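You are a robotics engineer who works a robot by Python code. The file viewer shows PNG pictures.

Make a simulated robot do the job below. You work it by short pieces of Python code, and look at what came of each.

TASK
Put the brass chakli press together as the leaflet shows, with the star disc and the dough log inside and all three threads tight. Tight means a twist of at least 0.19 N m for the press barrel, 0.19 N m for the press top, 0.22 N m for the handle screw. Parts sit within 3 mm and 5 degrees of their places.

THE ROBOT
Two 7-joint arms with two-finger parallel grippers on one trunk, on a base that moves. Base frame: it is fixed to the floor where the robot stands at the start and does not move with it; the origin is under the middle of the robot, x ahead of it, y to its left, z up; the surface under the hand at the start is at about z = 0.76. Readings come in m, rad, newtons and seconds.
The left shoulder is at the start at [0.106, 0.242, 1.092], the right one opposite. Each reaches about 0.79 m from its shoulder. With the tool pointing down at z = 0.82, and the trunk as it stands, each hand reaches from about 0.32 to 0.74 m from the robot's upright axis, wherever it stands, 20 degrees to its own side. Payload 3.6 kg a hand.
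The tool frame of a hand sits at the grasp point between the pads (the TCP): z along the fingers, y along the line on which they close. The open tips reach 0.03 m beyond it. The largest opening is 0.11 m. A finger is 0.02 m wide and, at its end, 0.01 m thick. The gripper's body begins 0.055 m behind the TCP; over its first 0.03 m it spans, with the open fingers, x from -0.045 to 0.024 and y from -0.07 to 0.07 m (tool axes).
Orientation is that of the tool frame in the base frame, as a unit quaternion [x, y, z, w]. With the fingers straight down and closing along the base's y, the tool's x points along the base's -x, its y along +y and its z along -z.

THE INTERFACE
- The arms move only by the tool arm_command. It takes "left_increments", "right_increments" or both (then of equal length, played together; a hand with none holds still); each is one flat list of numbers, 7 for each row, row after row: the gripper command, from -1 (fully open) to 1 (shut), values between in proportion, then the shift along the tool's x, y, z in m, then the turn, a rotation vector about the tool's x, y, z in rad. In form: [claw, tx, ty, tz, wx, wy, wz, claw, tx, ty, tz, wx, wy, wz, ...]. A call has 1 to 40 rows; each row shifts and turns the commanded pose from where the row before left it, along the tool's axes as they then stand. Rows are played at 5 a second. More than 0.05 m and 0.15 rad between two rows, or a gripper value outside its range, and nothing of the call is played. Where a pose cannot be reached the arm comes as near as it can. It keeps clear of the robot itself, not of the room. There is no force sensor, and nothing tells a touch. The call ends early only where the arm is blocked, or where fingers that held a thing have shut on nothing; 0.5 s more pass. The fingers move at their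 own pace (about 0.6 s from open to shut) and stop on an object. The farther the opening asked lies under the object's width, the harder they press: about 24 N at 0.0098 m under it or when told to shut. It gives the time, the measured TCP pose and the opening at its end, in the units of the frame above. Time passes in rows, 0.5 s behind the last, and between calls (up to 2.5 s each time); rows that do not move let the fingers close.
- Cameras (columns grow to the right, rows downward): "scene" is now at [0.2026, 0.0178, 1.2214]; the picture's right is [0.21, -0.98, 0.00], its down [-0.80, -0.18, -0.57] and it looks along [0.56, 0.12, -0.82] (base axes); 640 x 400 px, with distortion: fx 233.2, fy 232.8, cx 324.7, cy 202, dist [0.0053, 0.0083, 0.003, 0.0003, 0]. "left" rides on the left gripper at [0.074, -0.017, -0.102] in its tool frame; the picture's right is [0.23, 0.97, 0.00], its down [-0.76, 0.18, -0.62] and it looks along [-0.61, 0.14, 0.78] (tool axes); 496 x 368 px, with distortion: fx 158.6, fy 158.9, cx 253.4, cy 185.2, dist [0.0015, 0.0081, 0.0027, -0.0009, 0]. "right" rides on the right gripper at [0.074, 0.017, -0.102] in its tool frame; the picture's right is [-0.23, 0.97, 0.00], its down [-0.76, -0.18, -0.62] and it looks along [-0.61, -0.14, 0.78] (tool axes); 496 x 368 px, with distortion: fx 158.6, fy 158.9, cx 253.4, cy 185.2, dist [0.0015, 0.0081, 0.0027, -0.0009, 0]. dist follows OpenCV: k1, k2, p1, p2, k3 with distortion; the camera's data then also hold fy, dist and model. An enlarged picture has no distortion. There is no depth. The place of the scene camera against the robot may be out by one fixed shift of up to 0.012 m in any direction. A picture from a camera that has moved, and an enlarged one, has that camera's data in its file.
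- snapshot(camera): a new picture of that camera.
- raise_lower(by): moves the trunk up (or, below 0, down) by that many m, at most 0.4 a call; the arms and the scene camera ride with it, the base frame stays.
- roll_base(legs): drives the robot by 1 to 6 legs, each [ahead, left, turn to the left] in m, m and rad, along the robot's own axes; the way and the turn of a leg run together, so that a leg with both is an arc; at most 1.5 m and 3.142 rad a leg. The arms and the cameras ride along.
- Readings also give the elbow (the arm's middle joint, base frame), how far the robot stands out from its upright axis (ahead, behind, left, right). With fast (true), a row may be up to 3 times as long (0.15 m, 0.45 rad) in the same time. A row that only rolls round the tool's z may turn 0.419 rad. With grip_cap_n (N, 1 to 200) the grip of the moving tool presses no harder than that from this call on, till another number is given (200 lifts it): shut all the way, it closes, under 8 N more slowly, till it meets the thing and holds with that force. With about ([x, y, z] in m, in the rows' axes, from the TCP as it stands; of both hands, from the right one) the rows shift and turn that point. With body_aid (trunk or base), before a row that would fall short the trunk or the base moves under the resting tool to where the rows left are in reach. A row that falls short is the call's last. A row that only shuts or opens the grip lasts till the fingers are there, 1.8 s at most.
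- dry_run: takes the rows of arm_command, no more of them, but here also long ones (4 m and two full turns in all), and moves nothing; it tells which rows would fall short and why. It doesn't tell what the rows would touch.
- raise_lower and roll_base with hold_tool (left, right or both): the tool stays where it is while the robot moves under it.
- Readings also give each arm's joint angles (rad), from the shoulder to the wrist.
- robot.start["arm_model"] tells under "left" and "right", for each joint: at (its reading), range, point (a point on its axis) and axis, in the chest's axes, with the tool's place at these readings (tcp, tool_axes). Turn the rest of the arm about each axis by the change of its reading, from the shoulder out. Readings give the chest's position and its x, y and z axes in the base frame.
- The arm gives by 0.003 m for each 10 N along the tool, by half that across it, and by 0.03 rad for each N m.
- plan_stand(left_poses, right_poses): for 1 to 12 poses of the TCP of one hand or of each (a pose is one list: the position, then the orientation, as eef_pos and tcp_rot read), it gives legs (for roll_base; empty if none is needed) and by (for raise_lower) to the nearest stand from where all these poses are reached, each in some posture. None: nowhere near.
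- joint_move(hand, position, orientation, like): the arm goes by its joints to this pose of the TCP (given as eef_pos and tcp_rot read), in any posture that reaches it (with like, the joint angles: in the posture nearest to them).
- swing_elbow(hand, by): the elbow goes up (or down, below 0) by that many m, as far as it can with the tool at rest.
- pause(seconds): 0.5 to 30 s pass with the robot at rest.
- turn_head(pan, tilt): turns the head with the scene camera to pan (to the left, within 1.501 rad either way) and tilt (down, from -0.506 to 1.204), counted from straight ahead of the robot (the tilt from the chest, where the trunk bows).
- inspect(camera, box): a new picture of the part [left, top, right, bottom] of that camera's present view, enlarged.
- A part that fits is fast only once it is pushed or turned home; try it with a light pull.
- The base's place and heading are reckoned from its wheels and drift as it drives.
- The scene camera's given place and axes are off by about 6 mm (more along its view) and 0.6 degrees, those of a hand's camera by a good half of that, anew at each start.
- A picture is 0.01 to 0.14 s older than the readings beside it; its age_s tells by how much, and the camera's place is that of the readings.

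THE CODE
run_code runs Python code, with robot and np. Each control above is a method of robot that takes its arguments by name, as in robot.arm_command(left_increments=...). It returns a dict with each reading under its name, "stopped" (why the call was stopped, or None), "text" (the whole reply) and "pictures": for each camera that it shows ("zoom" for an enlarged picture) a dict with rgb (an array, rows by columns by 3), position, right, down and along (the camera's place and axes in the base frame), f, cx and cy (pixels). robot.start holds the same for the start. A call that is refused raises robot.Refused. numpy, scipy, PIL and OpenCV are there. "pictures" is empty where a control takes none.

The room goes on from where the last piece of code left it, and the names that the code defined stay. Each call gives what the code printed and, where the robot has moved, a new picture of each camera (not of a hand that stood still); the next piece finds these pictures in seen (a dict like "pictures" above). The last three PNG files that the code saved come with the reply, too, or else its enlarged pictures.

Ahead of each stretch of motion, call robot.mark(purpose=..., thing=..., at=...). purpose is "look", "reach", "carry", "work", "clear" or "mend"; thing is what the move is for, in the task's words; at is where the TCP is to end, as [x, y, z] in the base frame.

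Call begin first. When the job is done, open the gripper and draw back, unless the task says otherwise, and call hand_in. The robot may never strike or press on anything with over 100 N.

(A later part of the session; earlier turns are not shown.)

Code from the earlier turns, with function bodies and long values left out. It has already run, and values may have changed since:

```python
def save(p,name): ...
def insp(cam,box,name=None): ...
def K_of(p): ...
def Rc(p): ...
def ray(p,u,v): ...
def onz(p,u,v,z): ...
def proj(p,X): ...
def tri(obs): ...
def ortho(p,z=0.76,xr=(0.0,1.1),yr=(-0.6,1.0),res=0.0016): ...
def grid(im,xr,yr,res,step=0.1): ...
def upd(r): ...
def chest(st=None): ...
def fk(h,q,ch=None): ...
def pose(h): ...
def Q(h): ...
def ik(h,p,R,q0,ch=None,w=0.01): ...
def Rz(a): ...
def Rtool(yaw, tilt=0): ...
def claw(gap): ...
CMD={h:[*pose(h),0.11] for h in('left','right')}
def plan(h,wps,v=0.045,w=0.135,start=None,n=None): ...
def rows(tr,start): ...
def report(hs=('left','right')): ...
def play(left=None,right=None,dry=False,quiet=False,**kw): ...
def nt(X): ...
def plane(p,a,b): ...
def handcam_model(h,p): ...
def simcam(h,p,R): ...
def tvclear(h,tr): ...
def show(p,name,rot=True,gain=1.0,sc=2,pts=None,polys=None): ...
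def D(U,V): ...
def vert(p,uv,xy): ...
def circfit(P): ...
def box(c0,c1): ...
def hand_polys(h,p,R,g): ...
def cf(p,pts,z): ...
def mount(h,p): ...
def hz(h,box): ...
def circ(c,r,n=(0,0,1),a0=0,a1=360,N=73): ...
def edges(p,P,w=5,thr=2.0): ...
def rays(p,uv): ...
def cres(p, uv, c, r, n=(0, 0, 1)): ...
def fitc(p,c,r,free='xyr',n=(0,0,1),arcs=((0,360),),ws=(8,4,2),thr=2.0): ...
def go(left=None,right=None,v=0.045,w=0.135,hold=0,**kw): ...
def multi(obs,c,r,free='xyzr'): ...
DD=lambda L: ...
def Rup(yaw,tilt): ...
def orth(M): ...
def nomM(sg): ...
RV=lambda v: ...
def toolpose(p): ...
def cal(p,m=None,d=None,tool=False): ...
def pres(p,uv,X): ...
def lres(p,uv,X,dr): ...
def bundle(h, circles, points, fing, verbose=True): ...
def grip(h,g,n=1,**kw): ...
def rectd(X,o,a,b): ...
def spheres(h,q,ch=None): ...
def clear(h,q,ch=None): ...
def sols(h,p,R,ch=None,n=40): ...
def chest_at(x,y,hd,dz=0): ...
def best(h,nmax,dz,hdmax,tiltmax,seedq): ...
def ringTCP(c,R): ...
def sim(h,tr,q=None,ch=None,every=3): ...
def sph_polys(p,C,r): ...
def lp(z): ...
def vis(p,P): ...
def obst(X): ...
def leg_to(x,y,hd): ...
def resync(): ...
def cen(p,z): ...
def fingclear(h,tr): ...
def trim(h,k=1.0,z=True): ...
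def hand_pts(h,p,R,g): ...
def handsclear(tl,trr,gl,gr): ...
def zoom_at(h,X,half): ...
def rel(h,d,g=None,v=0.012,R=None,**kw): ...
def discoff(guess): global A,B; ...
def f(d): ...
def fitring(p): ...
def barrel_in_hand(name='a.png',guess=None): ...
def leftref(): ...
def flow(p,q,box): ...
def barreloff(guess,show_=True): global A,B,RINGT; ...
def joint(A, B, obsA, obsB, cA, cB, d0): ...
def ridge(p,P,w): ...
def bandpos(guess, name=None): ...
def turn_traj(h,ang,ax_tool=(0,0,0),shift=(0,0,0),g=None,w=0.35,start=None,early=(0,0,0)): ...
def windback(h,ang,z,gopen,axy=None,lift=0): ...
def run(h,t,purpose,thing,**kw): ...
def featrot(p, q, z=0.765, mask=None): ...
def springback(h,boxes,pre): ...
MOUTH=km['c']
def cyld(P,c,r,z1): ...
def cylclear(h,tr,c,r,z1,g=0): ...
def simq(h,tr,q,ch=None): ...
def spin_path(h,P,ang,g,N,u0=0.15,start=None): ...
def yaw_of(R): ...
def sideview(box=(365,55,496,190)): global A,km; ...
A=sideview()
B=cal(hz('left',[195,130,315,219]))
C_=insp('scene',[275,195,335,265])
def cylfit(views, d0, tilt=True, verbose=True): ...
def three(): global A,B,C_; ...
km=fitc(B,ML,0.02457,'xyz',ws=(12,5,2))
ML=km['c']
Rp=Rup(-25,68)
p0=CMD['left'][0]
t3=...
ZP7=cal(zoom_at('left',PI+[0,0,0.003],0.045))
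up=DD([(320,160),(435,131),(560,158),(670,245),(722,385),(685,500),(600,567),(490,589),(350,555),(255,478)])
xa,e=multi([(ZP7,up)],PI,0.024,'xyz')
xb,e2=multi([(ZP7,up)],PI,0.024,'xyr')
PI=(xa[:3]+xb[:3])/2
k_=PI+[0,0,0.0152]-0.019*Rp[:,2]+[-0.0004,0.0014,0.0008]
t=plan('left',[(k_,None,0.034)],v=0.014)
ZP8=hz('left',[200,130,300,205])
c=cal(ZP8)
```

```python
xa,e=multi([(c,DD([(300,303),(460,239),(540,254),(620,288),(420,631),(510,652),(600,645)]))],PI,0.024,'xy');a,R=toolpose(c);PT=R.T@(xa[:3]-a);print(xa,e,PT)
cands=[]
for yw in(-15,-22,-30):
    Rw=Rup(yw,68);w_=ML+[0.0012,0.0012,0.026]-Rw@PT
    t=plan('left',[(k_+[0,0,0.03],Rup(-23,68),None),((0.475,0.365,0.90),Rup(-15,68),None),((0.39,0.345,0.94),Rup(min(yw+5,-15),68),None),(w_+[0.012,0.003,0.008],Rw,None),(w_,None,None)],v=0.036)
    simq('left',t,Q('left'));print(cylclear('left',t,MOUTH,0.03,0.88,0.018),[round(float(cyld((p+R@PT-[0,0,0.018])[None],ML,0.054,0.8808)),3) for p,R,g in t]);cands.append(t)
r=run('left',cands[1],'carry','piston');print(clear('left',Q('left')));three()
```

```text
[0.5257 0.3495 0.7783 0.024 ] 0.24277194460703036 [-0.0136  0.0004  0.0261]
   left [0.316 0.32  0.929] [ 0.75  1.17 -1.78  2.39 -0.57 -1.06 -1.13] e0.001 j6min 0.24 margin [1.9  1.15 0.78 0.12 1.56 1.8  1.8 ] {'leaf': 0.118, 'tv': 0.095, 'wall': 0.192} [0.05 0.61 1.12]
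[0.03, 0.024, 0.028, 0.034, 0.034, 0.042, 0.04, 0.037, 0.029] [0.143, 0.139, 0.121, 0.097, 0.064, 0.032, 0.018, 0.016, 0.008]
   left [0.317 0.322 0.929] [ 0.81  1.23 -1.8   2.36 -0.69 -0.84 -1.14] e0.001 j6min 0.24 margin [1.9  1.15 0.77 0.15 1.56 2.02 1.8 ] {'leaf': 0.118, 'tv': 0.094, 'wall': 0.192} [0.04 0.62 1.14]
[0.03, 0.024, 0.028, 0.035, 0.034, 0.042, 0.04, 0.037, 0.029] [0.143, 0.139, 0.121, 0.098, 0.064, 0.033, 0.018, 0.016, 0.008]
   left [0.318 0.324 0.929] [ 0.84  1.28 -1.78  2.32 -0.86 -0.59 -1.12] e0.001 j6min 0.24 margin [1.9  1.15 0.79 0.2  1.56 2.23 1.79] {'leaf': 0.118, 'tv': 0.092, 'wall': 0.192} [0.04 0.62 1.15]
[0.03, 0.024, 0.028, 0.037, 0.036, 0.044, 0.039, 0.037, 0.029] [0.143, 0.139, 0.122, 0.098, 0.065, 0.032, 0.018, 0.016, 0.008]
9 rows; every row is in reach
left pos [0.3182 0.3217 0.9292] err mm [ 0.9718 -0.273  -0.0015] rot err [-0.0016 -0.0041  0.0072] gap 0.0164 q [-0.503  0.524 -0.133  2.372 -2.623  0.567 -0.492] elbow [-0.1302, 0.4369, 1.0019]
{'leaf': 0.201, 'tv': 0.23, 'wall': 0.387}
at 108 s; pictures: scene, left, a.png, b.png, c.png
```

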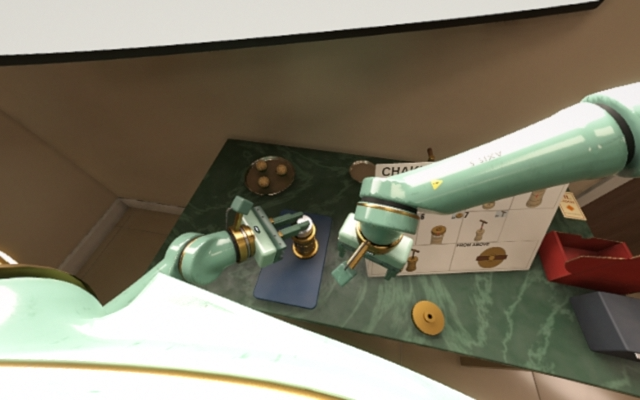

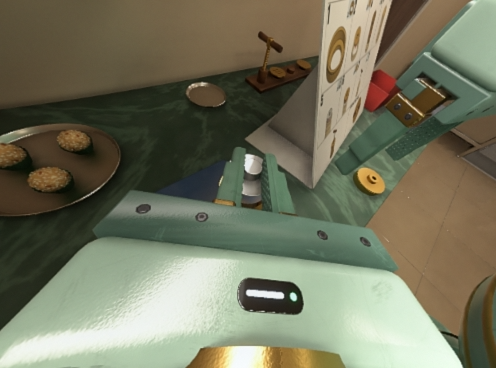

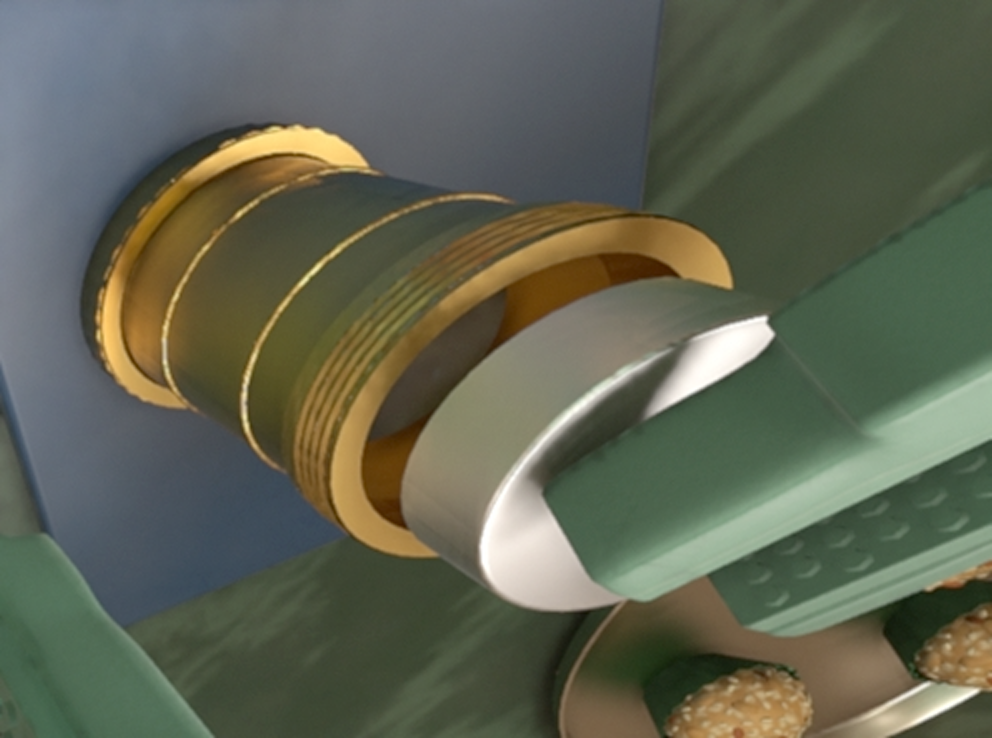

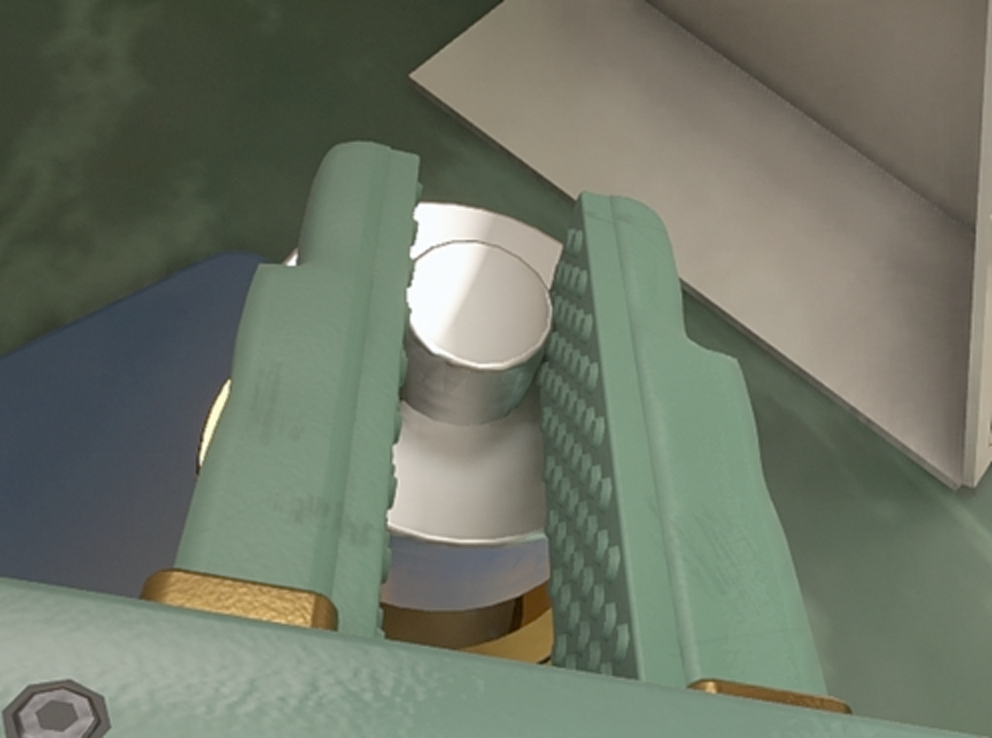

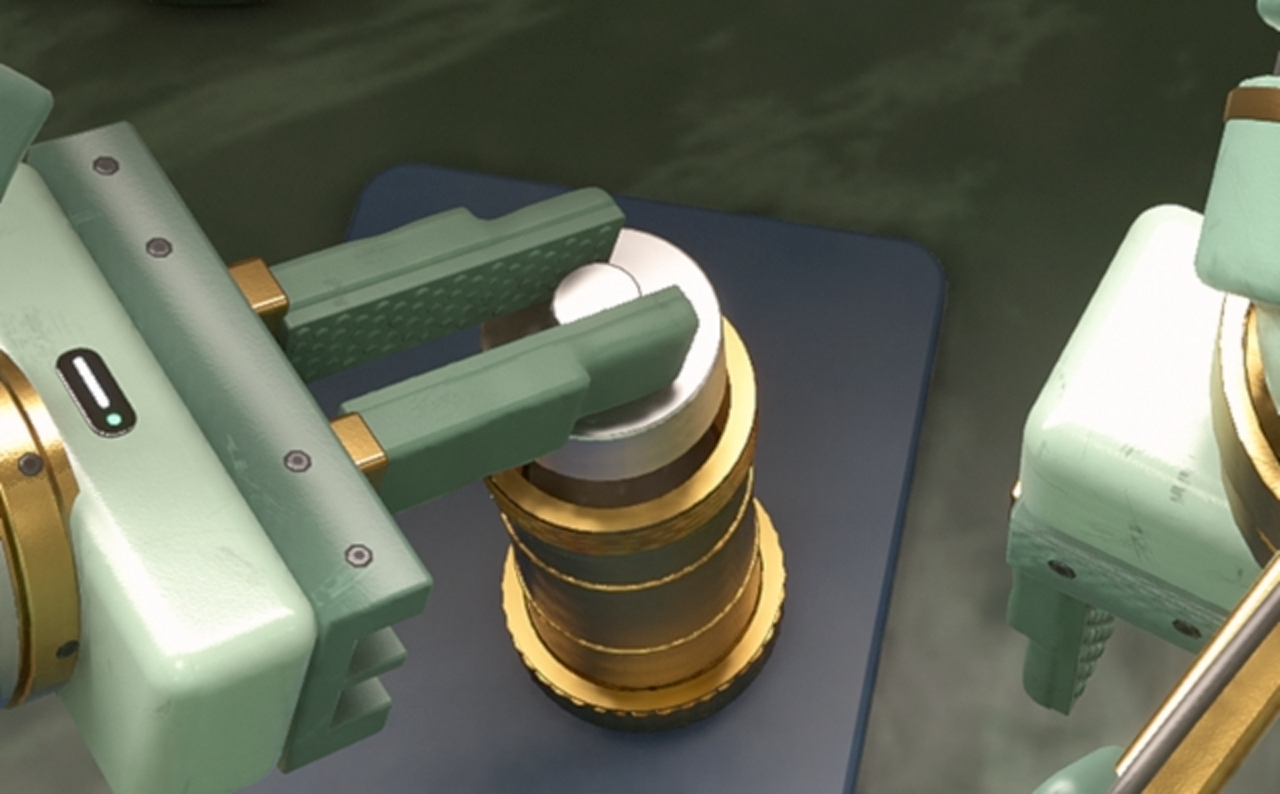

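```python
mA=(DD([(360,465),(400,380),(480,303),(560,264),(615,254),(665,265),(375,505),(410,528),(440,531),(520,511),(600,468),(665,395),(693,320)]),0,0,0.0247)
mC=[(DD([(725,318),(757,400),(730,480),(680,515),(615,530),(550,520),(495,482),(468,410),(500,325),(615,273),(700,297)]),0,0,0.0297),(DD([(494,408),(530,330),(615,294),(700,330),(730,400),(700,468),(615,509),(545,493)]),0,0,0.0247)]
print(multi([(A,mA[0])],MOUTH,0.0247,'xyz'),multi([(C_,mC[0][0])],MOUTH,0.0297,'xyz'),multi([(C_,mC[1][0])],MOUTH,0.0247,'xyz'))
oA=[mA,(DD([(401,500),(420,435),(480,362),(560,308),(630,281),(675,277),(412,533)]),1,0,0.024),(DD([(720,287),(760,300),(440,556),(480,584)]),2,0,0.024),(DD([(479,550),(500,488),(570,408),(660,350),(750,319),(500,596),(560,612),(615,604)]),1,0.018,0.024)]
oC=mC+[(DD([(540,463),(605,479),(670,462),(710,425),(725,385)]),1,0,0.024),(DD([(630,229),(690,263),(721,325),(700,392),(650,428),(590,439),(482,335)]),1,0.018,0.024)]
pB=[(DD([(385,604),(450,611),(510,601),(548,582)]),1,0,0.024),(DD([(388,527),(460,545),(540,540),(420,202),(490,211),(558,241),(288,258)]),1,0.018,0.024)]
oB=pB+[(DD([(460,649),(510,633),(548,607)]),0,0,0.0247),(DD([(228,379),(205,425),(199,462),(545,660)]),0,0,0.0297)]
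x=cylfit([(A,MOUTH,oA),(C_,MOUTH+[0,0,0.006],oC),(B,ML,oB)],[0,0,0.008])
cylfit([(A,MOUTH,oA),(B,ML,oB)],[0,0,0.008]);cylfit([(A,MOUTH,oA),(C_,MOUTH+[0,0,0.006],oC)],[0,0,0.008])
assert np.hypot(x[0],x[1])<0.005 and 0.004<x[2]<0.013
dlt=np.array([0,0,0.0025])-x[:3]
r=run('left',plan('left',[(CMD['left'][0]+dlt,None,None)],v=0.004),'carry','piston');three()
```

```text
(array([0.3356, 0.3138, 0.8741, 0.0247]), np.float64(0.22293546053525745)) (array([0.3353, 0.3136, 0.8827, 0.0297]), np.float64(0.3742286758772569)) (array([0.3376, 0.3163, 0.8754, 0.0247]), np.float64(0.2298802954870938))
offset mm [ 0.6518  0.1786 10.0725] sd [0.1  0.13 0.22] lean deg [0.9199 0.0218] rms 0.299 centres [0.3349 0.3119 0.8759 0.3363 0.3149 0.8797 0.3341 0.3138 0.8799]
offset mm [ 0.6713 -0.2963 10.4645] sd [0.11 0.2  0.26] lean deg [0.8469 0.0297] rms 0.211 centres [0.335  0.3124 0.8754 0.3342 0.3139 0.8792]
offset mm [0.804  0.192  9.9385] sd [0.14 0.18 0.29] lean deg [0.5989 0.2941] rms 0.328 centres [0.3349 0.3119 0.8759 0.3363 0.3149 0.8797]
3 rows; every row is in reach
left pos [0.3163 0.32   0.9215] err mm [-0.2764 -1.7944 -0.129 ] rot err [-0.0016 -0.0041  0.0072] gap 0.0164 q [-0.508  0.529 -0.143  2.353 -2.606  0.536 -0.501] elbow [-0.1346, 0.4368, 1.0043]
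at 109 s; pictures: scene, left, a.png, b.png, c.png
```

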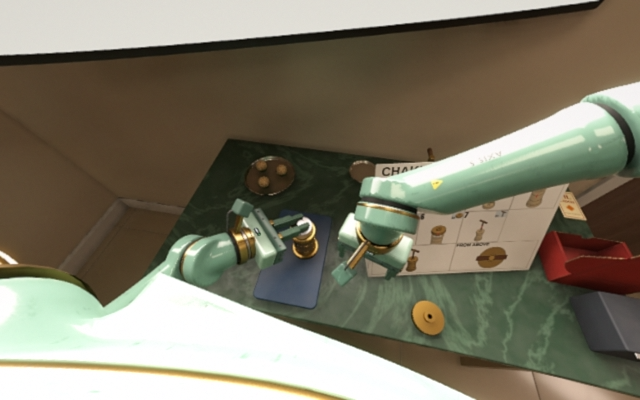

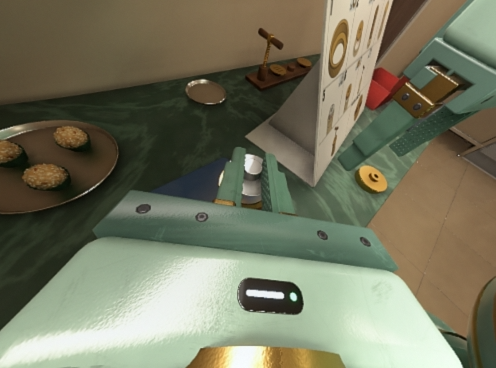

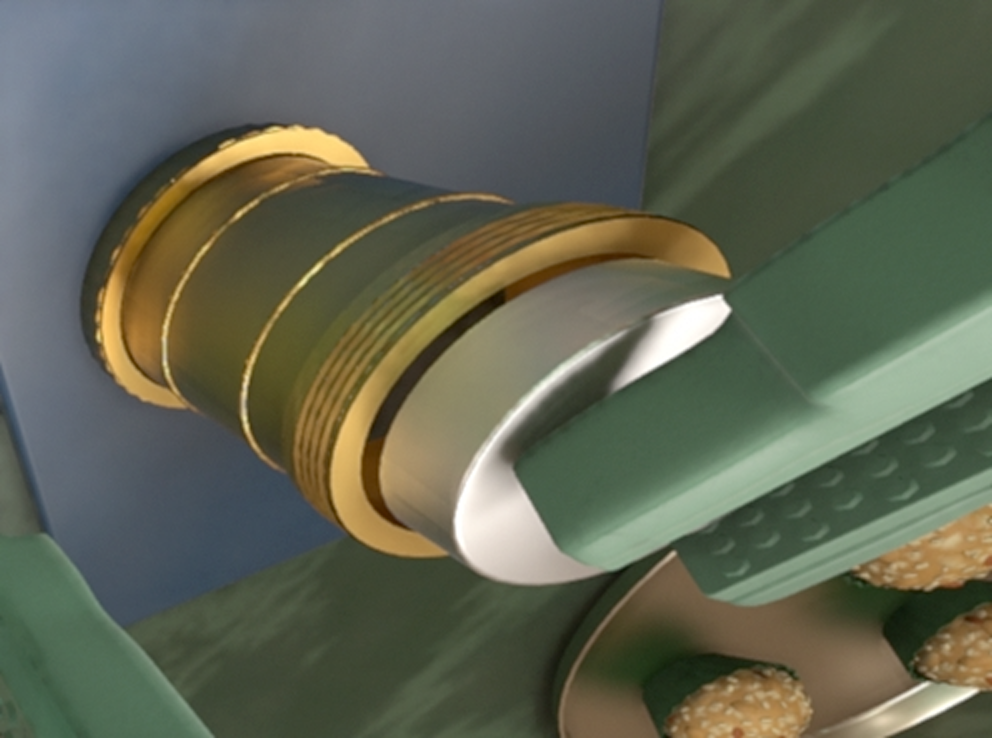

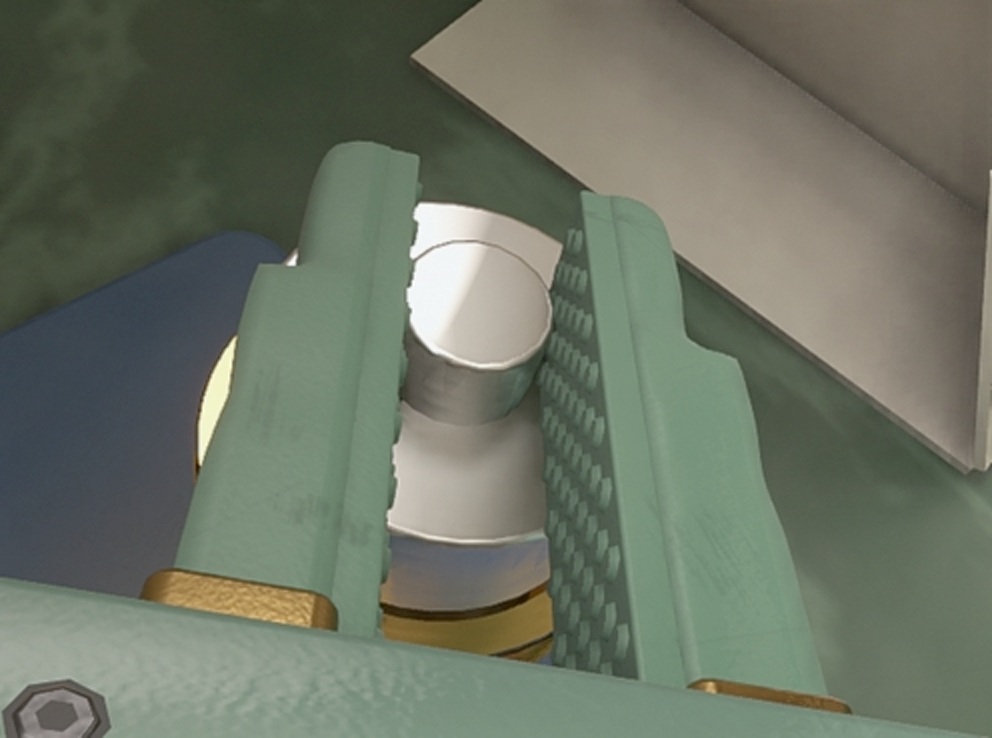

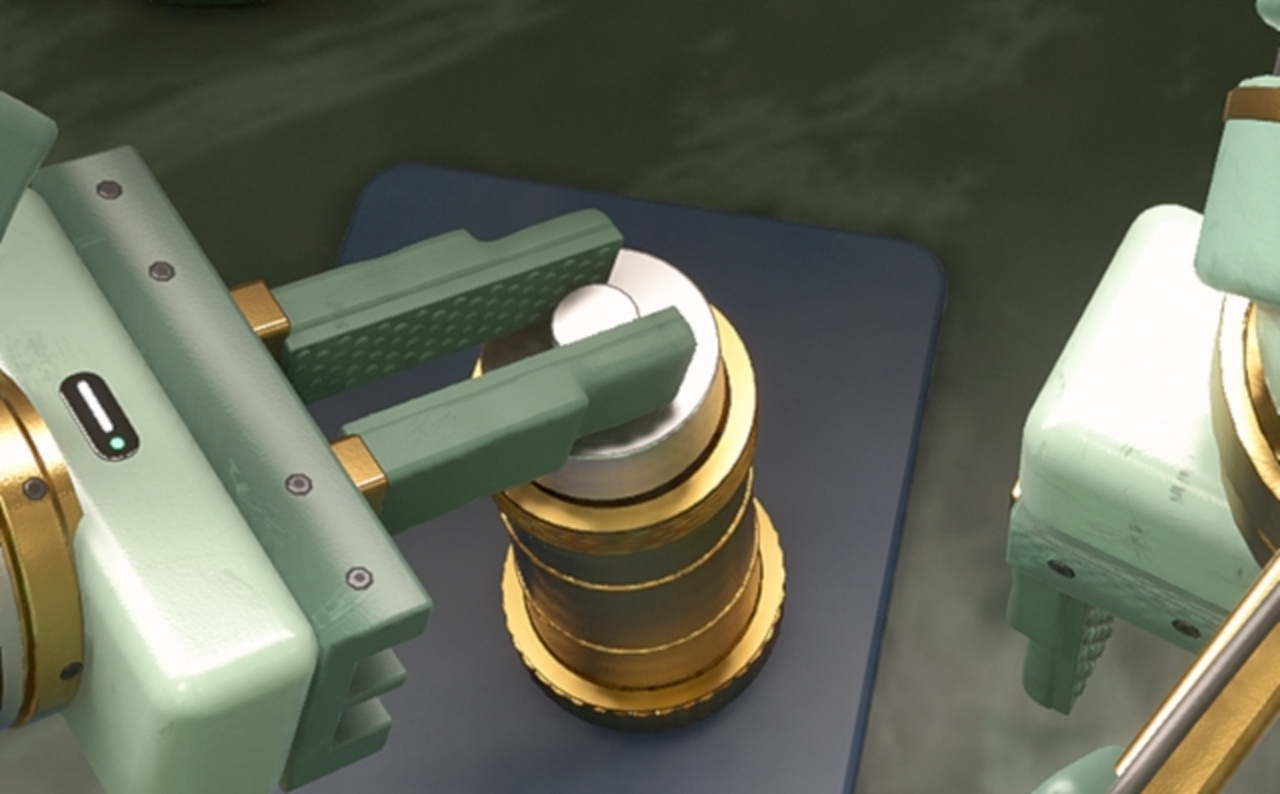

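```python
oA=[mA,(DD([(380,475),(400,412),(460,341),(540,286),(605,262),(645,258),(391,510)]),1,0,0.024),(DD([(690,268),(725,279),(420,533),(455,558)]),2,0,0.024),(DD([(452,525),(473,463),(540,385),(630,325),(715,296),(473,570),(530,586),(590,577)]),1,0.018,0.024)]
oC=mC+[(DD([(540,484),(605,500),(670,482),(708,446),(723,405)]),1,0,0.024),(DD([(628,250),(688,284),(719,346),(698,413),(648,449),(588,460),(480,356)]),1,0.018,0.024)]
oB=pB+[(DD([(387,614),(450,620),(510,610),(548,592)]),0,0,0.0247),(DD([(235,336),(208,380),(197,430),(505,655),(550,633)]),0,0,0.0297)]
x=cylfit([(A,MOUTH,oA),(C_,MOUTH+[0,0,0.003],oC),(B,ML,oB)],[0,0,0.002])
cylfit([(A,MOUTH,oA),(B,ML,oB)],[0,0,0.002]);cylfit([(A,MOUTH,oA),(C_,MOUTH+[0,0,0.003],oC)],[0,0,0.002]);
```

```text
offset mm [-0.8624  0.1338  3.752 ] sd [0.1  0.13 0.21] lean deg [ 1.1521 -0.0773] rms 0.285 centres [0.335  0.3119 0.876  0.3359 0.3145 0.8804 0.3337 0.3131 0.8802]
offset mm [-0.7175 -0.003   3.9096] sd [0.11 0.18 0.24] lean deg [ 1.1519 -0.144 ] rms 0.205 centres [0.335  0.3122 0.8757 0.3336 0.3132 0.8799]
offset mm [-0.9718 -0.2045  4.1868] sd [0.13 0.18 0.28] lean deg [1.023  0.0538] rms 0.315 centres [0.335  0.3121 0.8758 0.336  0.3147 0.8801]
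at 109 s; pictures: none, as the robot has not moved
```

```python
dlt=np.array([0.0007,0.0,-0.008])
r=run('left',plan('left',[(CMD['left'][0]+dlt*[1,1,0.25],None,None),(CMD['left'][0]+dlt,None,None)],v=0.003),'carry','piston');three()
```

```text
4 rows; every row is in reach
left pos [0.3166 0.3205 0.913 ] err mm [-0.6764 -1.2944 -0.629 ] rot err [-0.0019 -0.0058  0.0075] gap 0.0164 q [-0.504  0.531 -0.157  2.321 -2.585  0.501 -0.511] elbow [-0.1311, 0.4402, 1.005]
at 110 s; pictures: scene, left, a.png, b.png, c.png
```

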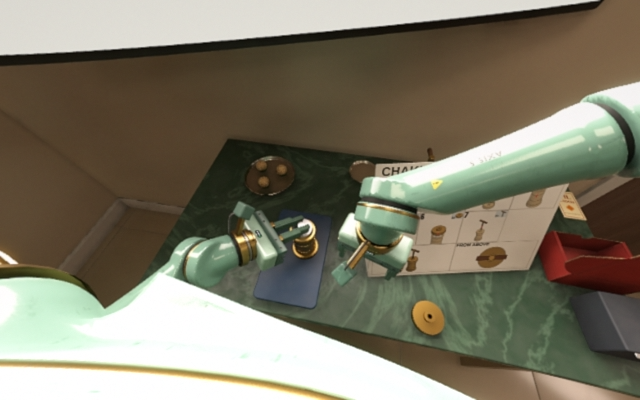

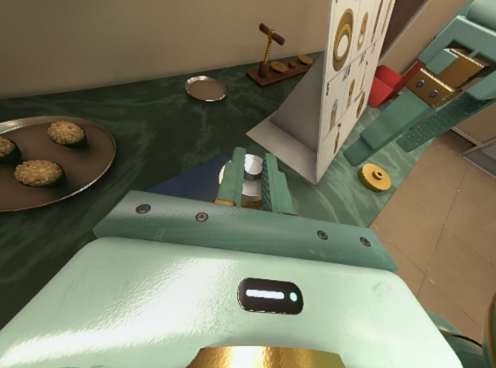

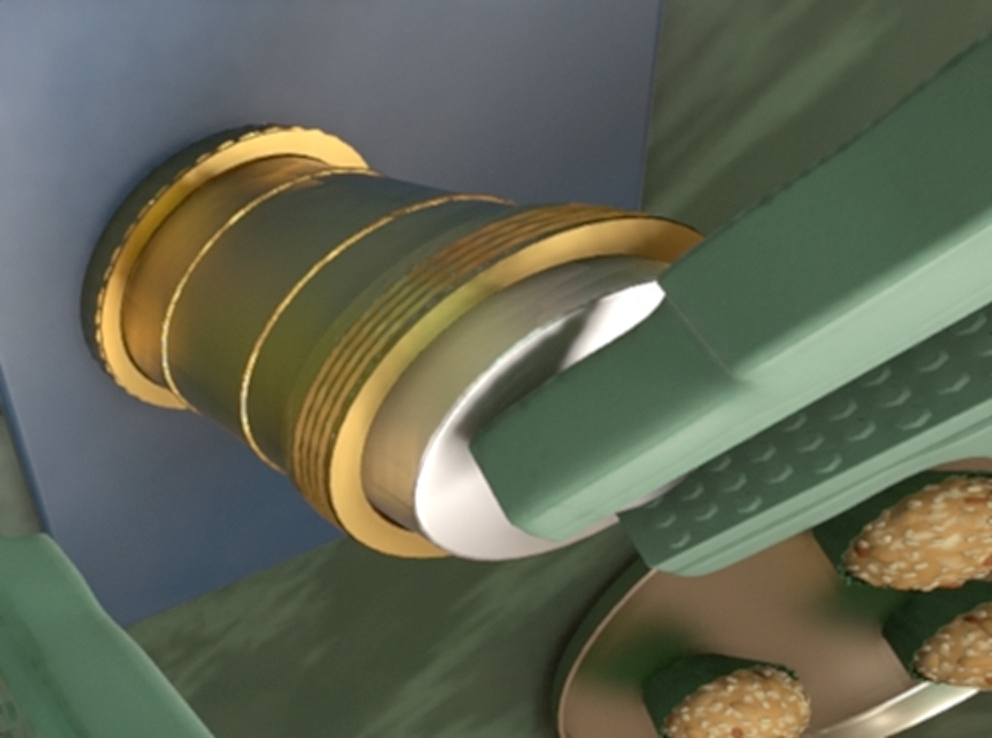

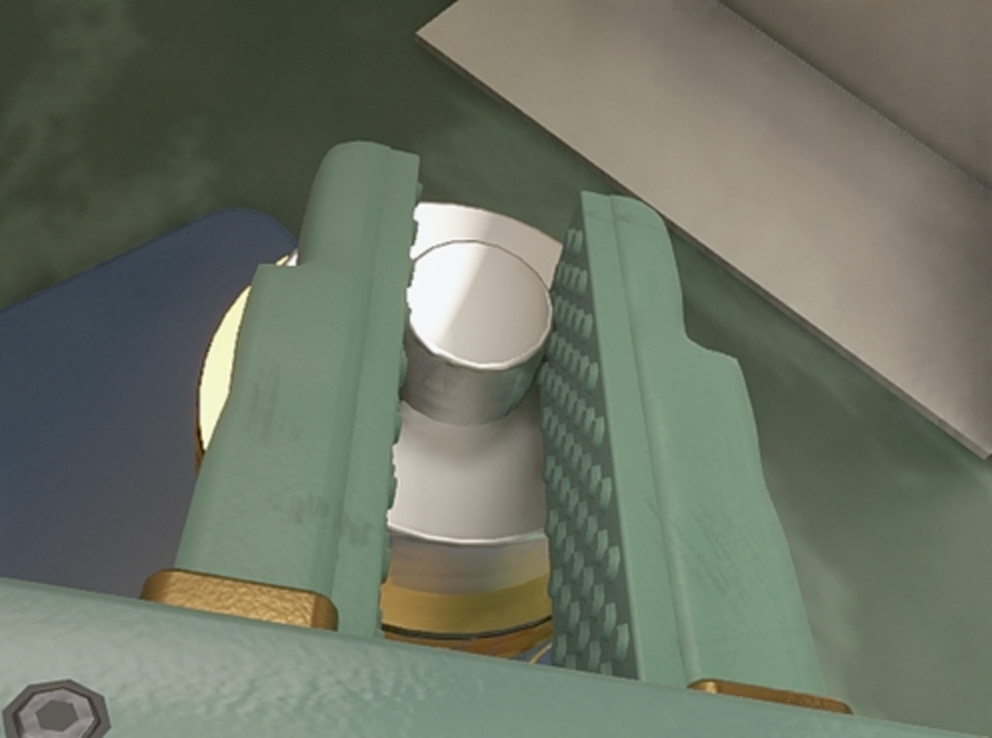

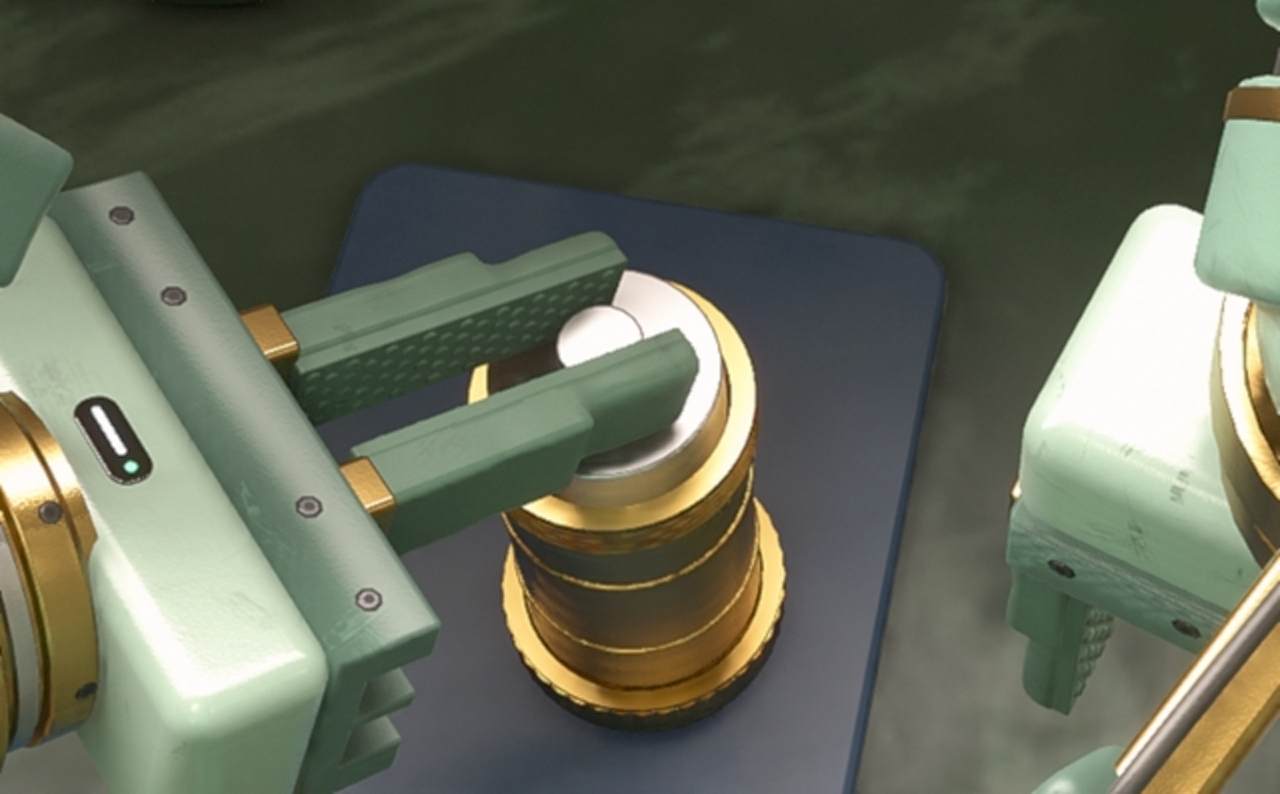

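```python
t=plan('left',[(CMD['left'][0]+[0,0,-0.013],None,None)],v=0.005)
r=run('left',t+[t[-1],(t[-1][0],t[-1][1],0.04)],'carry','piston');three()
```

```text
6 rows; every row is in reach
left pos [0.3175 0.3205 0.9006] err mm [ 0.2236 -1.2944 -0.029 ] rot err [-0.0023 -0.0023  0.0016] gap 0.0397 q [-0.492  0.541 -0.183  2.276 -2.55   0.456 -0.527] elbow [-0.1298, 0.4443, 1.0023]
at 112 s; pictures: scene, left, a.png, b.png, c.png
```

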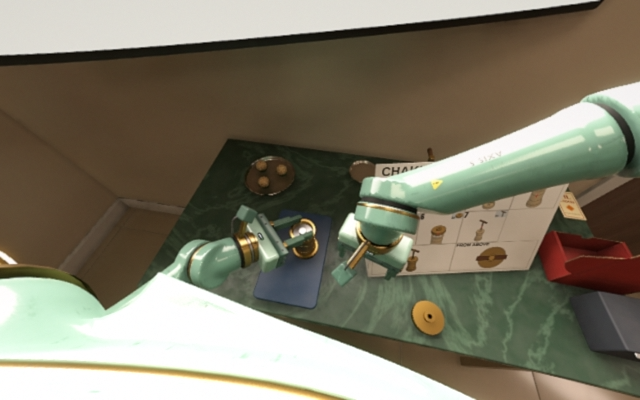

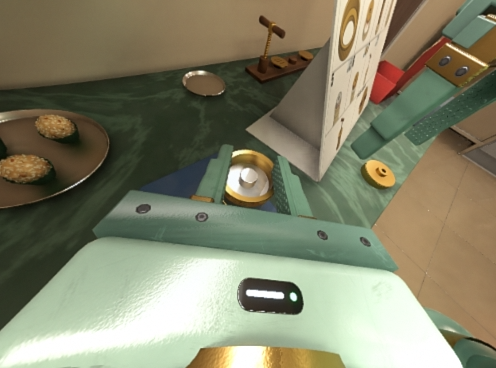

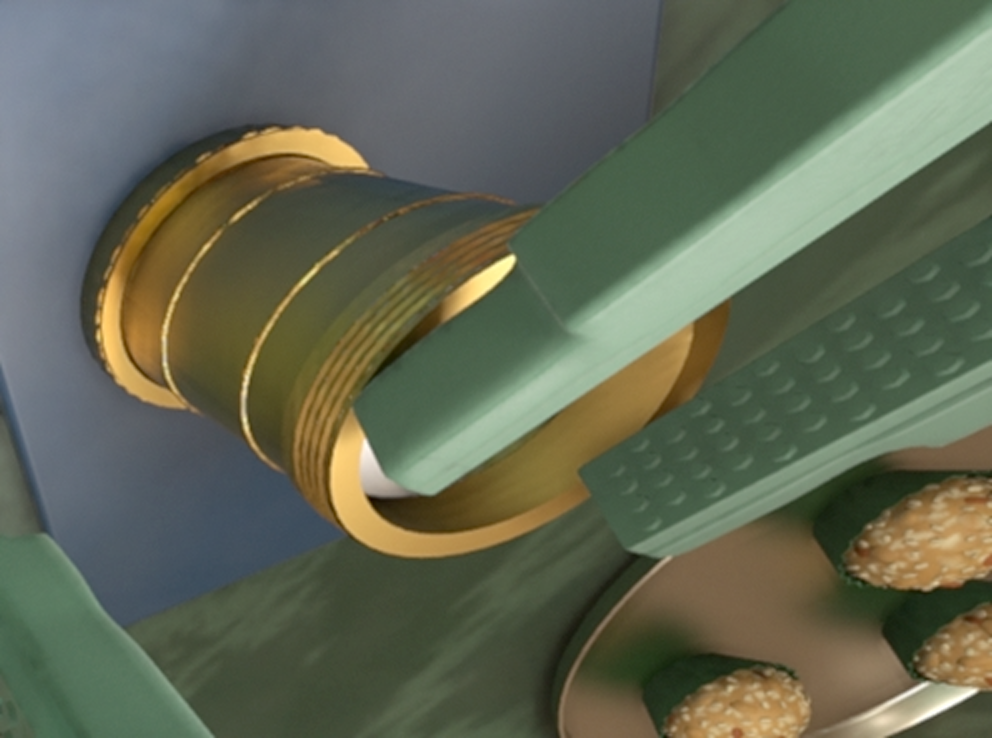

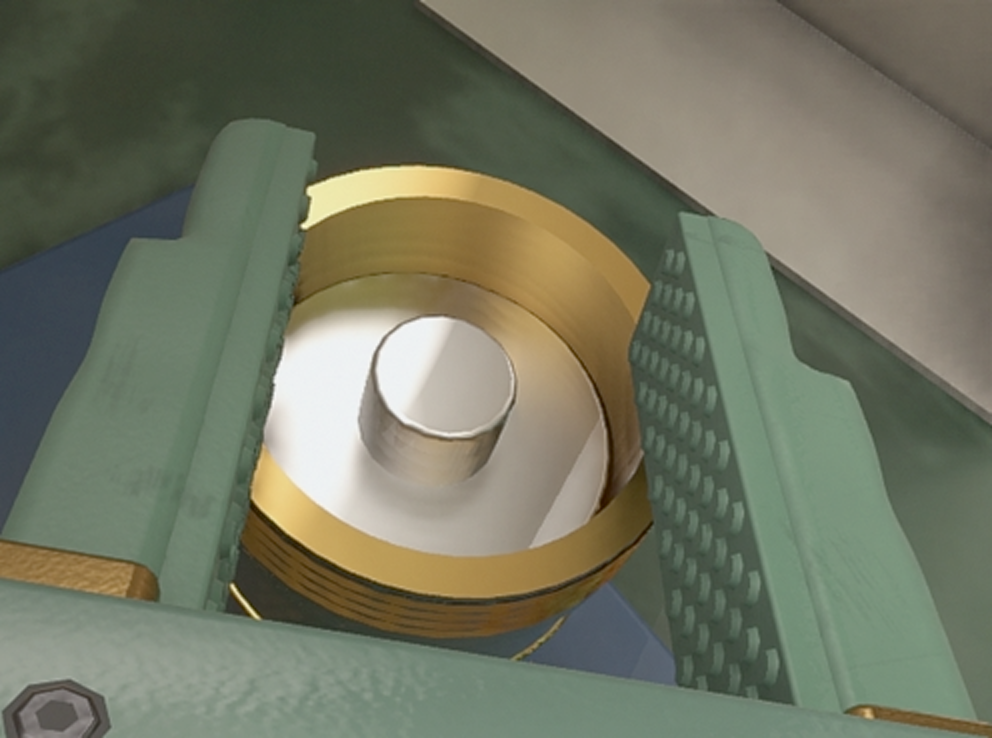

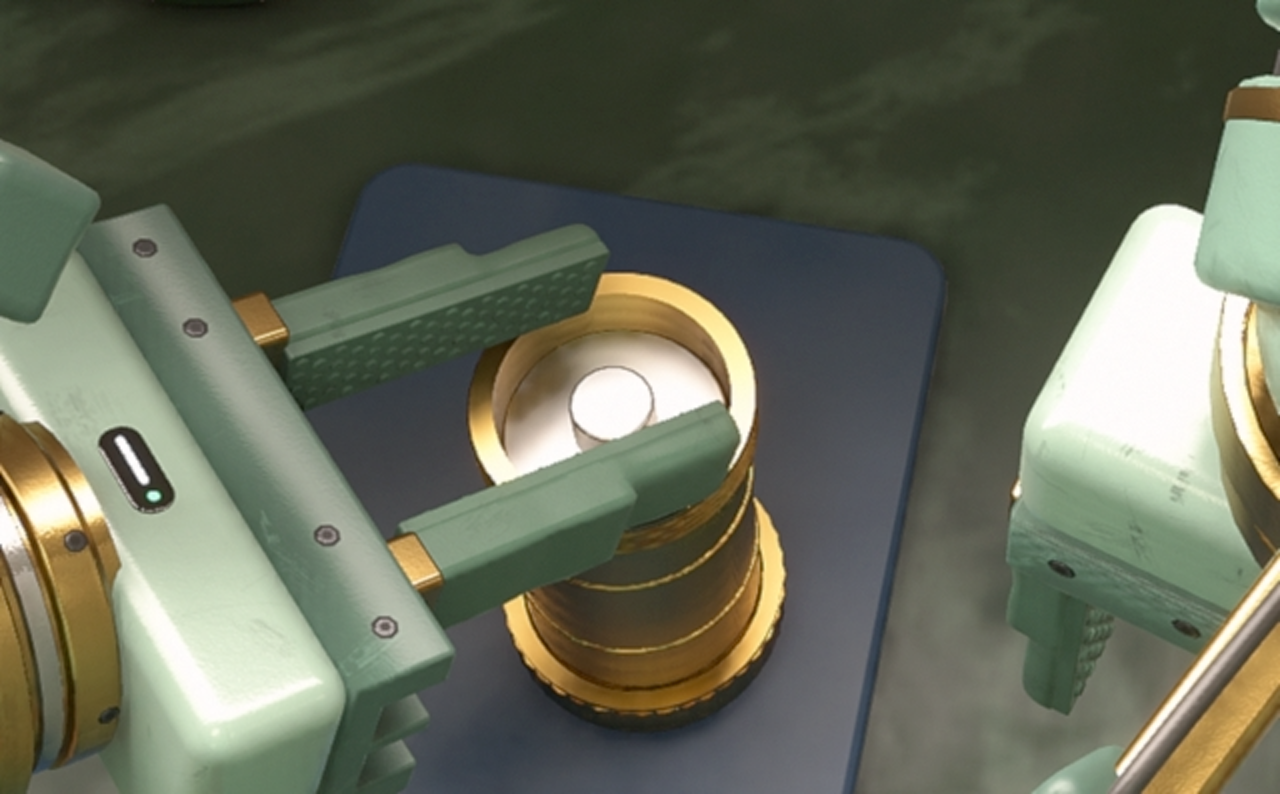

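```python
xm,e=multi([(B,DD([(305,228),(420,195),(520,220),(600,280),(270,455),(340,520),(470,557),(570,533),(635,475)]))],ML,0.0247,'xyz')
xp,e2=multi([(B,DD([(300,303),(350,280),(420,273),(500,296),(570,352),(607,440),(600,500)]))],ML-[0,0,0.014],0.024,'xyz');print(xm,e,xp,e2,(xp-xm)*1000);ML=xm[:3]
RH=Rup(-45,78);ph_=np.array([ML[0],ML[1],0.823])-0.012*RH[:,2]
p0,R0_,_=CMD['left']
tl=[(p0+[0,0,0.002],R0_,0.11)]*2;tl+=plan('left',[(ph_,RH,None)],start=tl[-1],n=9)
TOP=np.array([0.351,-0.025,0.775])
trr=plan('right',[((0.345,0.02,0.875),Rtool(15),0.098),((TOP[0],TOP[1],0.83),Rtool(20),None)],n=11)
simq('left',tl,Q('left'));simq('right',trr,Q('right'));print(cylclear('left',tl,ML,0.03,0.88),fingclear('right',trr))
d=play(left=tl,right=trr,dry=True)
if 'every row' in d['text']:
    robot.mark(purpose="reach",thing="press top",at=list(trr[-1][0]))
    r=play(left=tl,right=trr)
    ZT12=cal(zoom_at('right',TOP,0.06));show(ZT12,'a.png',False,1.0,polys=[circ(TOP,0.0347)])
```

```text
[0.3334 0.3141 0.88   0.0247] 0.21902449296478735 [0.3338 0.3139 0.8643 0.024 ] 0.02740969593667024 [  0.4134  -0.1173 -15.7627  -0.7   ]
   left [0.325 0.322 0.825] [ 0.36  1.02 -1.29  1.74 -2.49 -0.55  0.25] e0.000 j6min 0.08 margin [0.66 0.94 1.27 0.23 0.31 2.31 2.46] {'leaf': 0.196, 'tv': 0.19, 'wall': 0.345} [0.02 0.58 1.06]
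   right [ 0.351 -0.025  0.83 ] [ 1.72  0.42 -2.57  2.19 -2.48  0.93 -1.47] e0.000 j6min 0.93 margin [1.12 0.47 0.   0.28 0.38 1.7  1.53] {'leaf': 0.1, 'tv': 0.268, 'wall': 0.379} [ 0.46 -0.19  1.23]
[0.024, 0.024, 0.024, 0.025, 0.025, 0.025, 0.025, 0.025, 0.025, 0.025, 0.025] [0.08, 0.076, 0.074, 0.075, 0.078, 0.081, 0.084, 0.086, 0.087, 0.086, 0.086]
11 rows; every row is in reach
left pos [0.3232 0.3213 0.8261] err mm [-1.8507 -1.059   0.6051] rot err [-0.0008  0.0041 -0.0009] gap 0.1094 q [ 0.436  1.038 -1.408  1.747 -2.367 -0.579  0.168] elbow [0.0333, 0.5838, 1.0732]
right pos [ 0.3534 -0.0248  0.8301] err mm [2.4 0.2 0.1] rot err [0.     0.     0.0069] gap 0.0968 q [ 1.581  0.581 -2.368  2.19  -2.525  1.14  -1.717] elbow [0.4465, -0.2342, 1.1985]
at 115 s; pictures: scene, right, left, a.png
```

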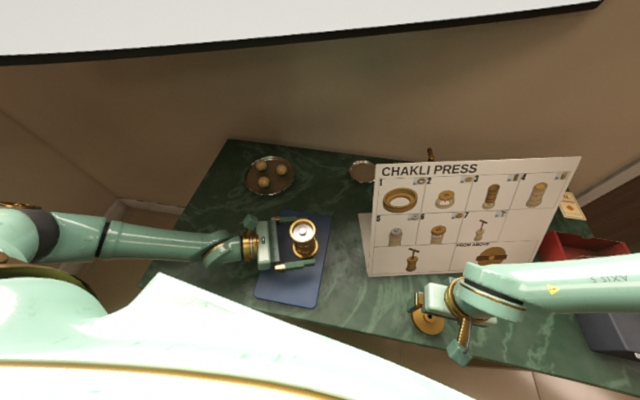

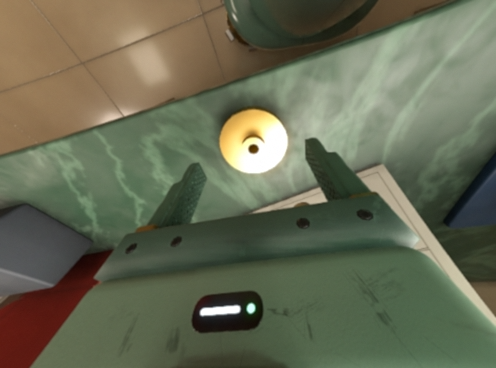

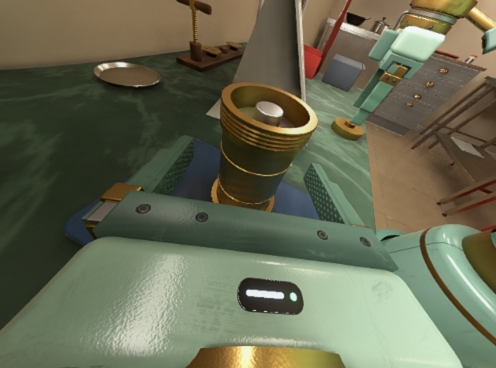

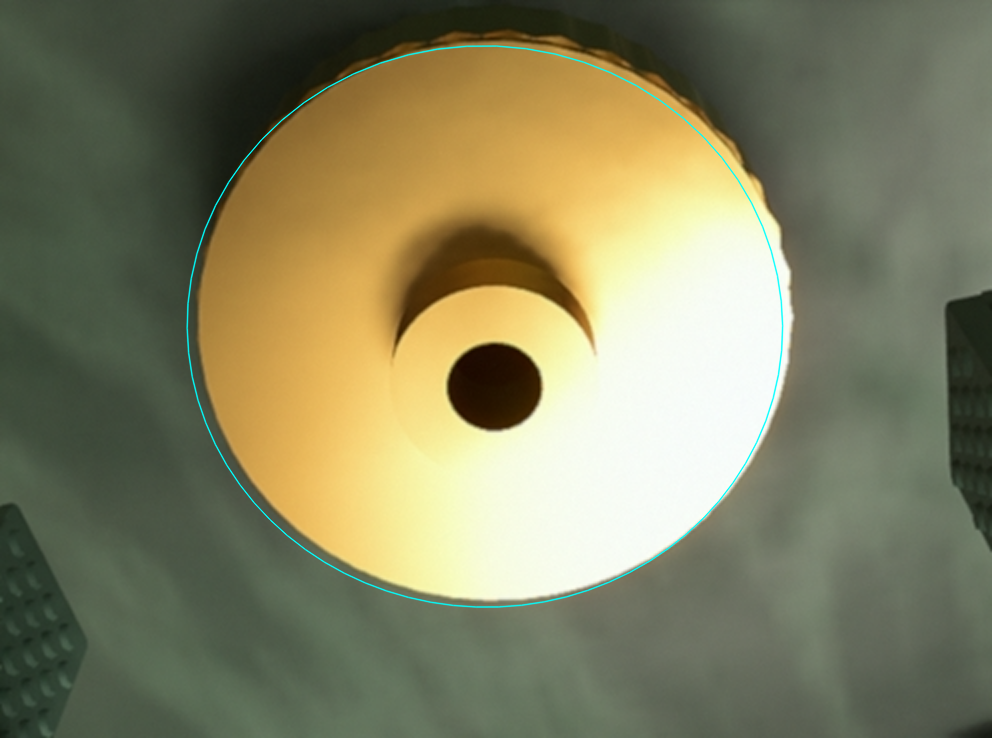

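```python
k=fitc(ZT12,TOP,0.0347,'xyr',ws=(8,4,2),arcs=((-80,110),));kh=fitc(ZT12,onz(ZT12,*D(494,387),0.785),0.0053,'xyr',ws=(5,2));print(k['txt'],kh['txt'],toolpose(ZT12)[0]-CMD['right'][0])
print('boss z',multi([(ZT12,kh['uv'])],[*k['c'][:2],0.785],0.0053,'zr'))
pg=np.array([k['c'][0]-0.0022,k['c'][1]-0.0005,0.7925])
t=plan('right',[(pg+[0,0,0.018],None,None),(pg,None,0.088)],v=0.02)
r=run('right',t+[t[-1],(pg,t[-1][1],0.0)],'reach','press top',grip_cap_n=200)
def top_in_hand(name='a.png',guess=None):
    p=hz('right',[185,100,325,204]);c=cal(p,tool=True);g=np.array([0,0,0.018]) if guess is None else guess
    o_=fitc(c,g,0.0345,'xyz',ws=(12,6,2),arcs=((115,245),(-55,55)));h_=fitc(c,o_['c']-[0,0,0.01],0.0053,'xyr',ws=(8,4,2))
    print(o_['txt'],h_['txt'],sep='\n');show(c,name,False,1.0,polys=[circ(k['c'],k['r']) for k in(o_,h_)]);return o_['c'],h_['c'],p
TT,TH,ZT13=top_in_hand()
show(hz('left',[315,95,385,150]),'b.png',False,1.2)
```

```text
c [ 0.35  -0.024  0.775] r 0.03446 inl 63/63 rms 0.035 c [ 0.3491 -0.0241  0.785 ] r 0.00522 inl 120/120 rms 0.011 [ 0.0028  0.0001 -0.0002]
boss z (array([ 0.35  , -0.024 ,  0.7831,  0.0053]), np.float64(0.022436751369329367))
5 rows; every row is in reach
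right pos [ 0.3506 -0.024   0.7924] err mm [ 2.7704  0.4916 -0.1   ] rot err [-0.002  -0.0003  0.0089] gap 0.0696 q [ 1.464  0.564 -2.349  2.093 -2.583  1.122 -1.724] elbow [0.4391, -0.2305, 1.1674]
c [ 0.0011 -0.      0.0193] r 0.03450 inl 78/78 rms 0.039
c [0.0025 0.0003 0.0093] r 0.00521 inl 120/120 rms 0.010
at 116 s; pictures: scene, right, a.png, b.png
```

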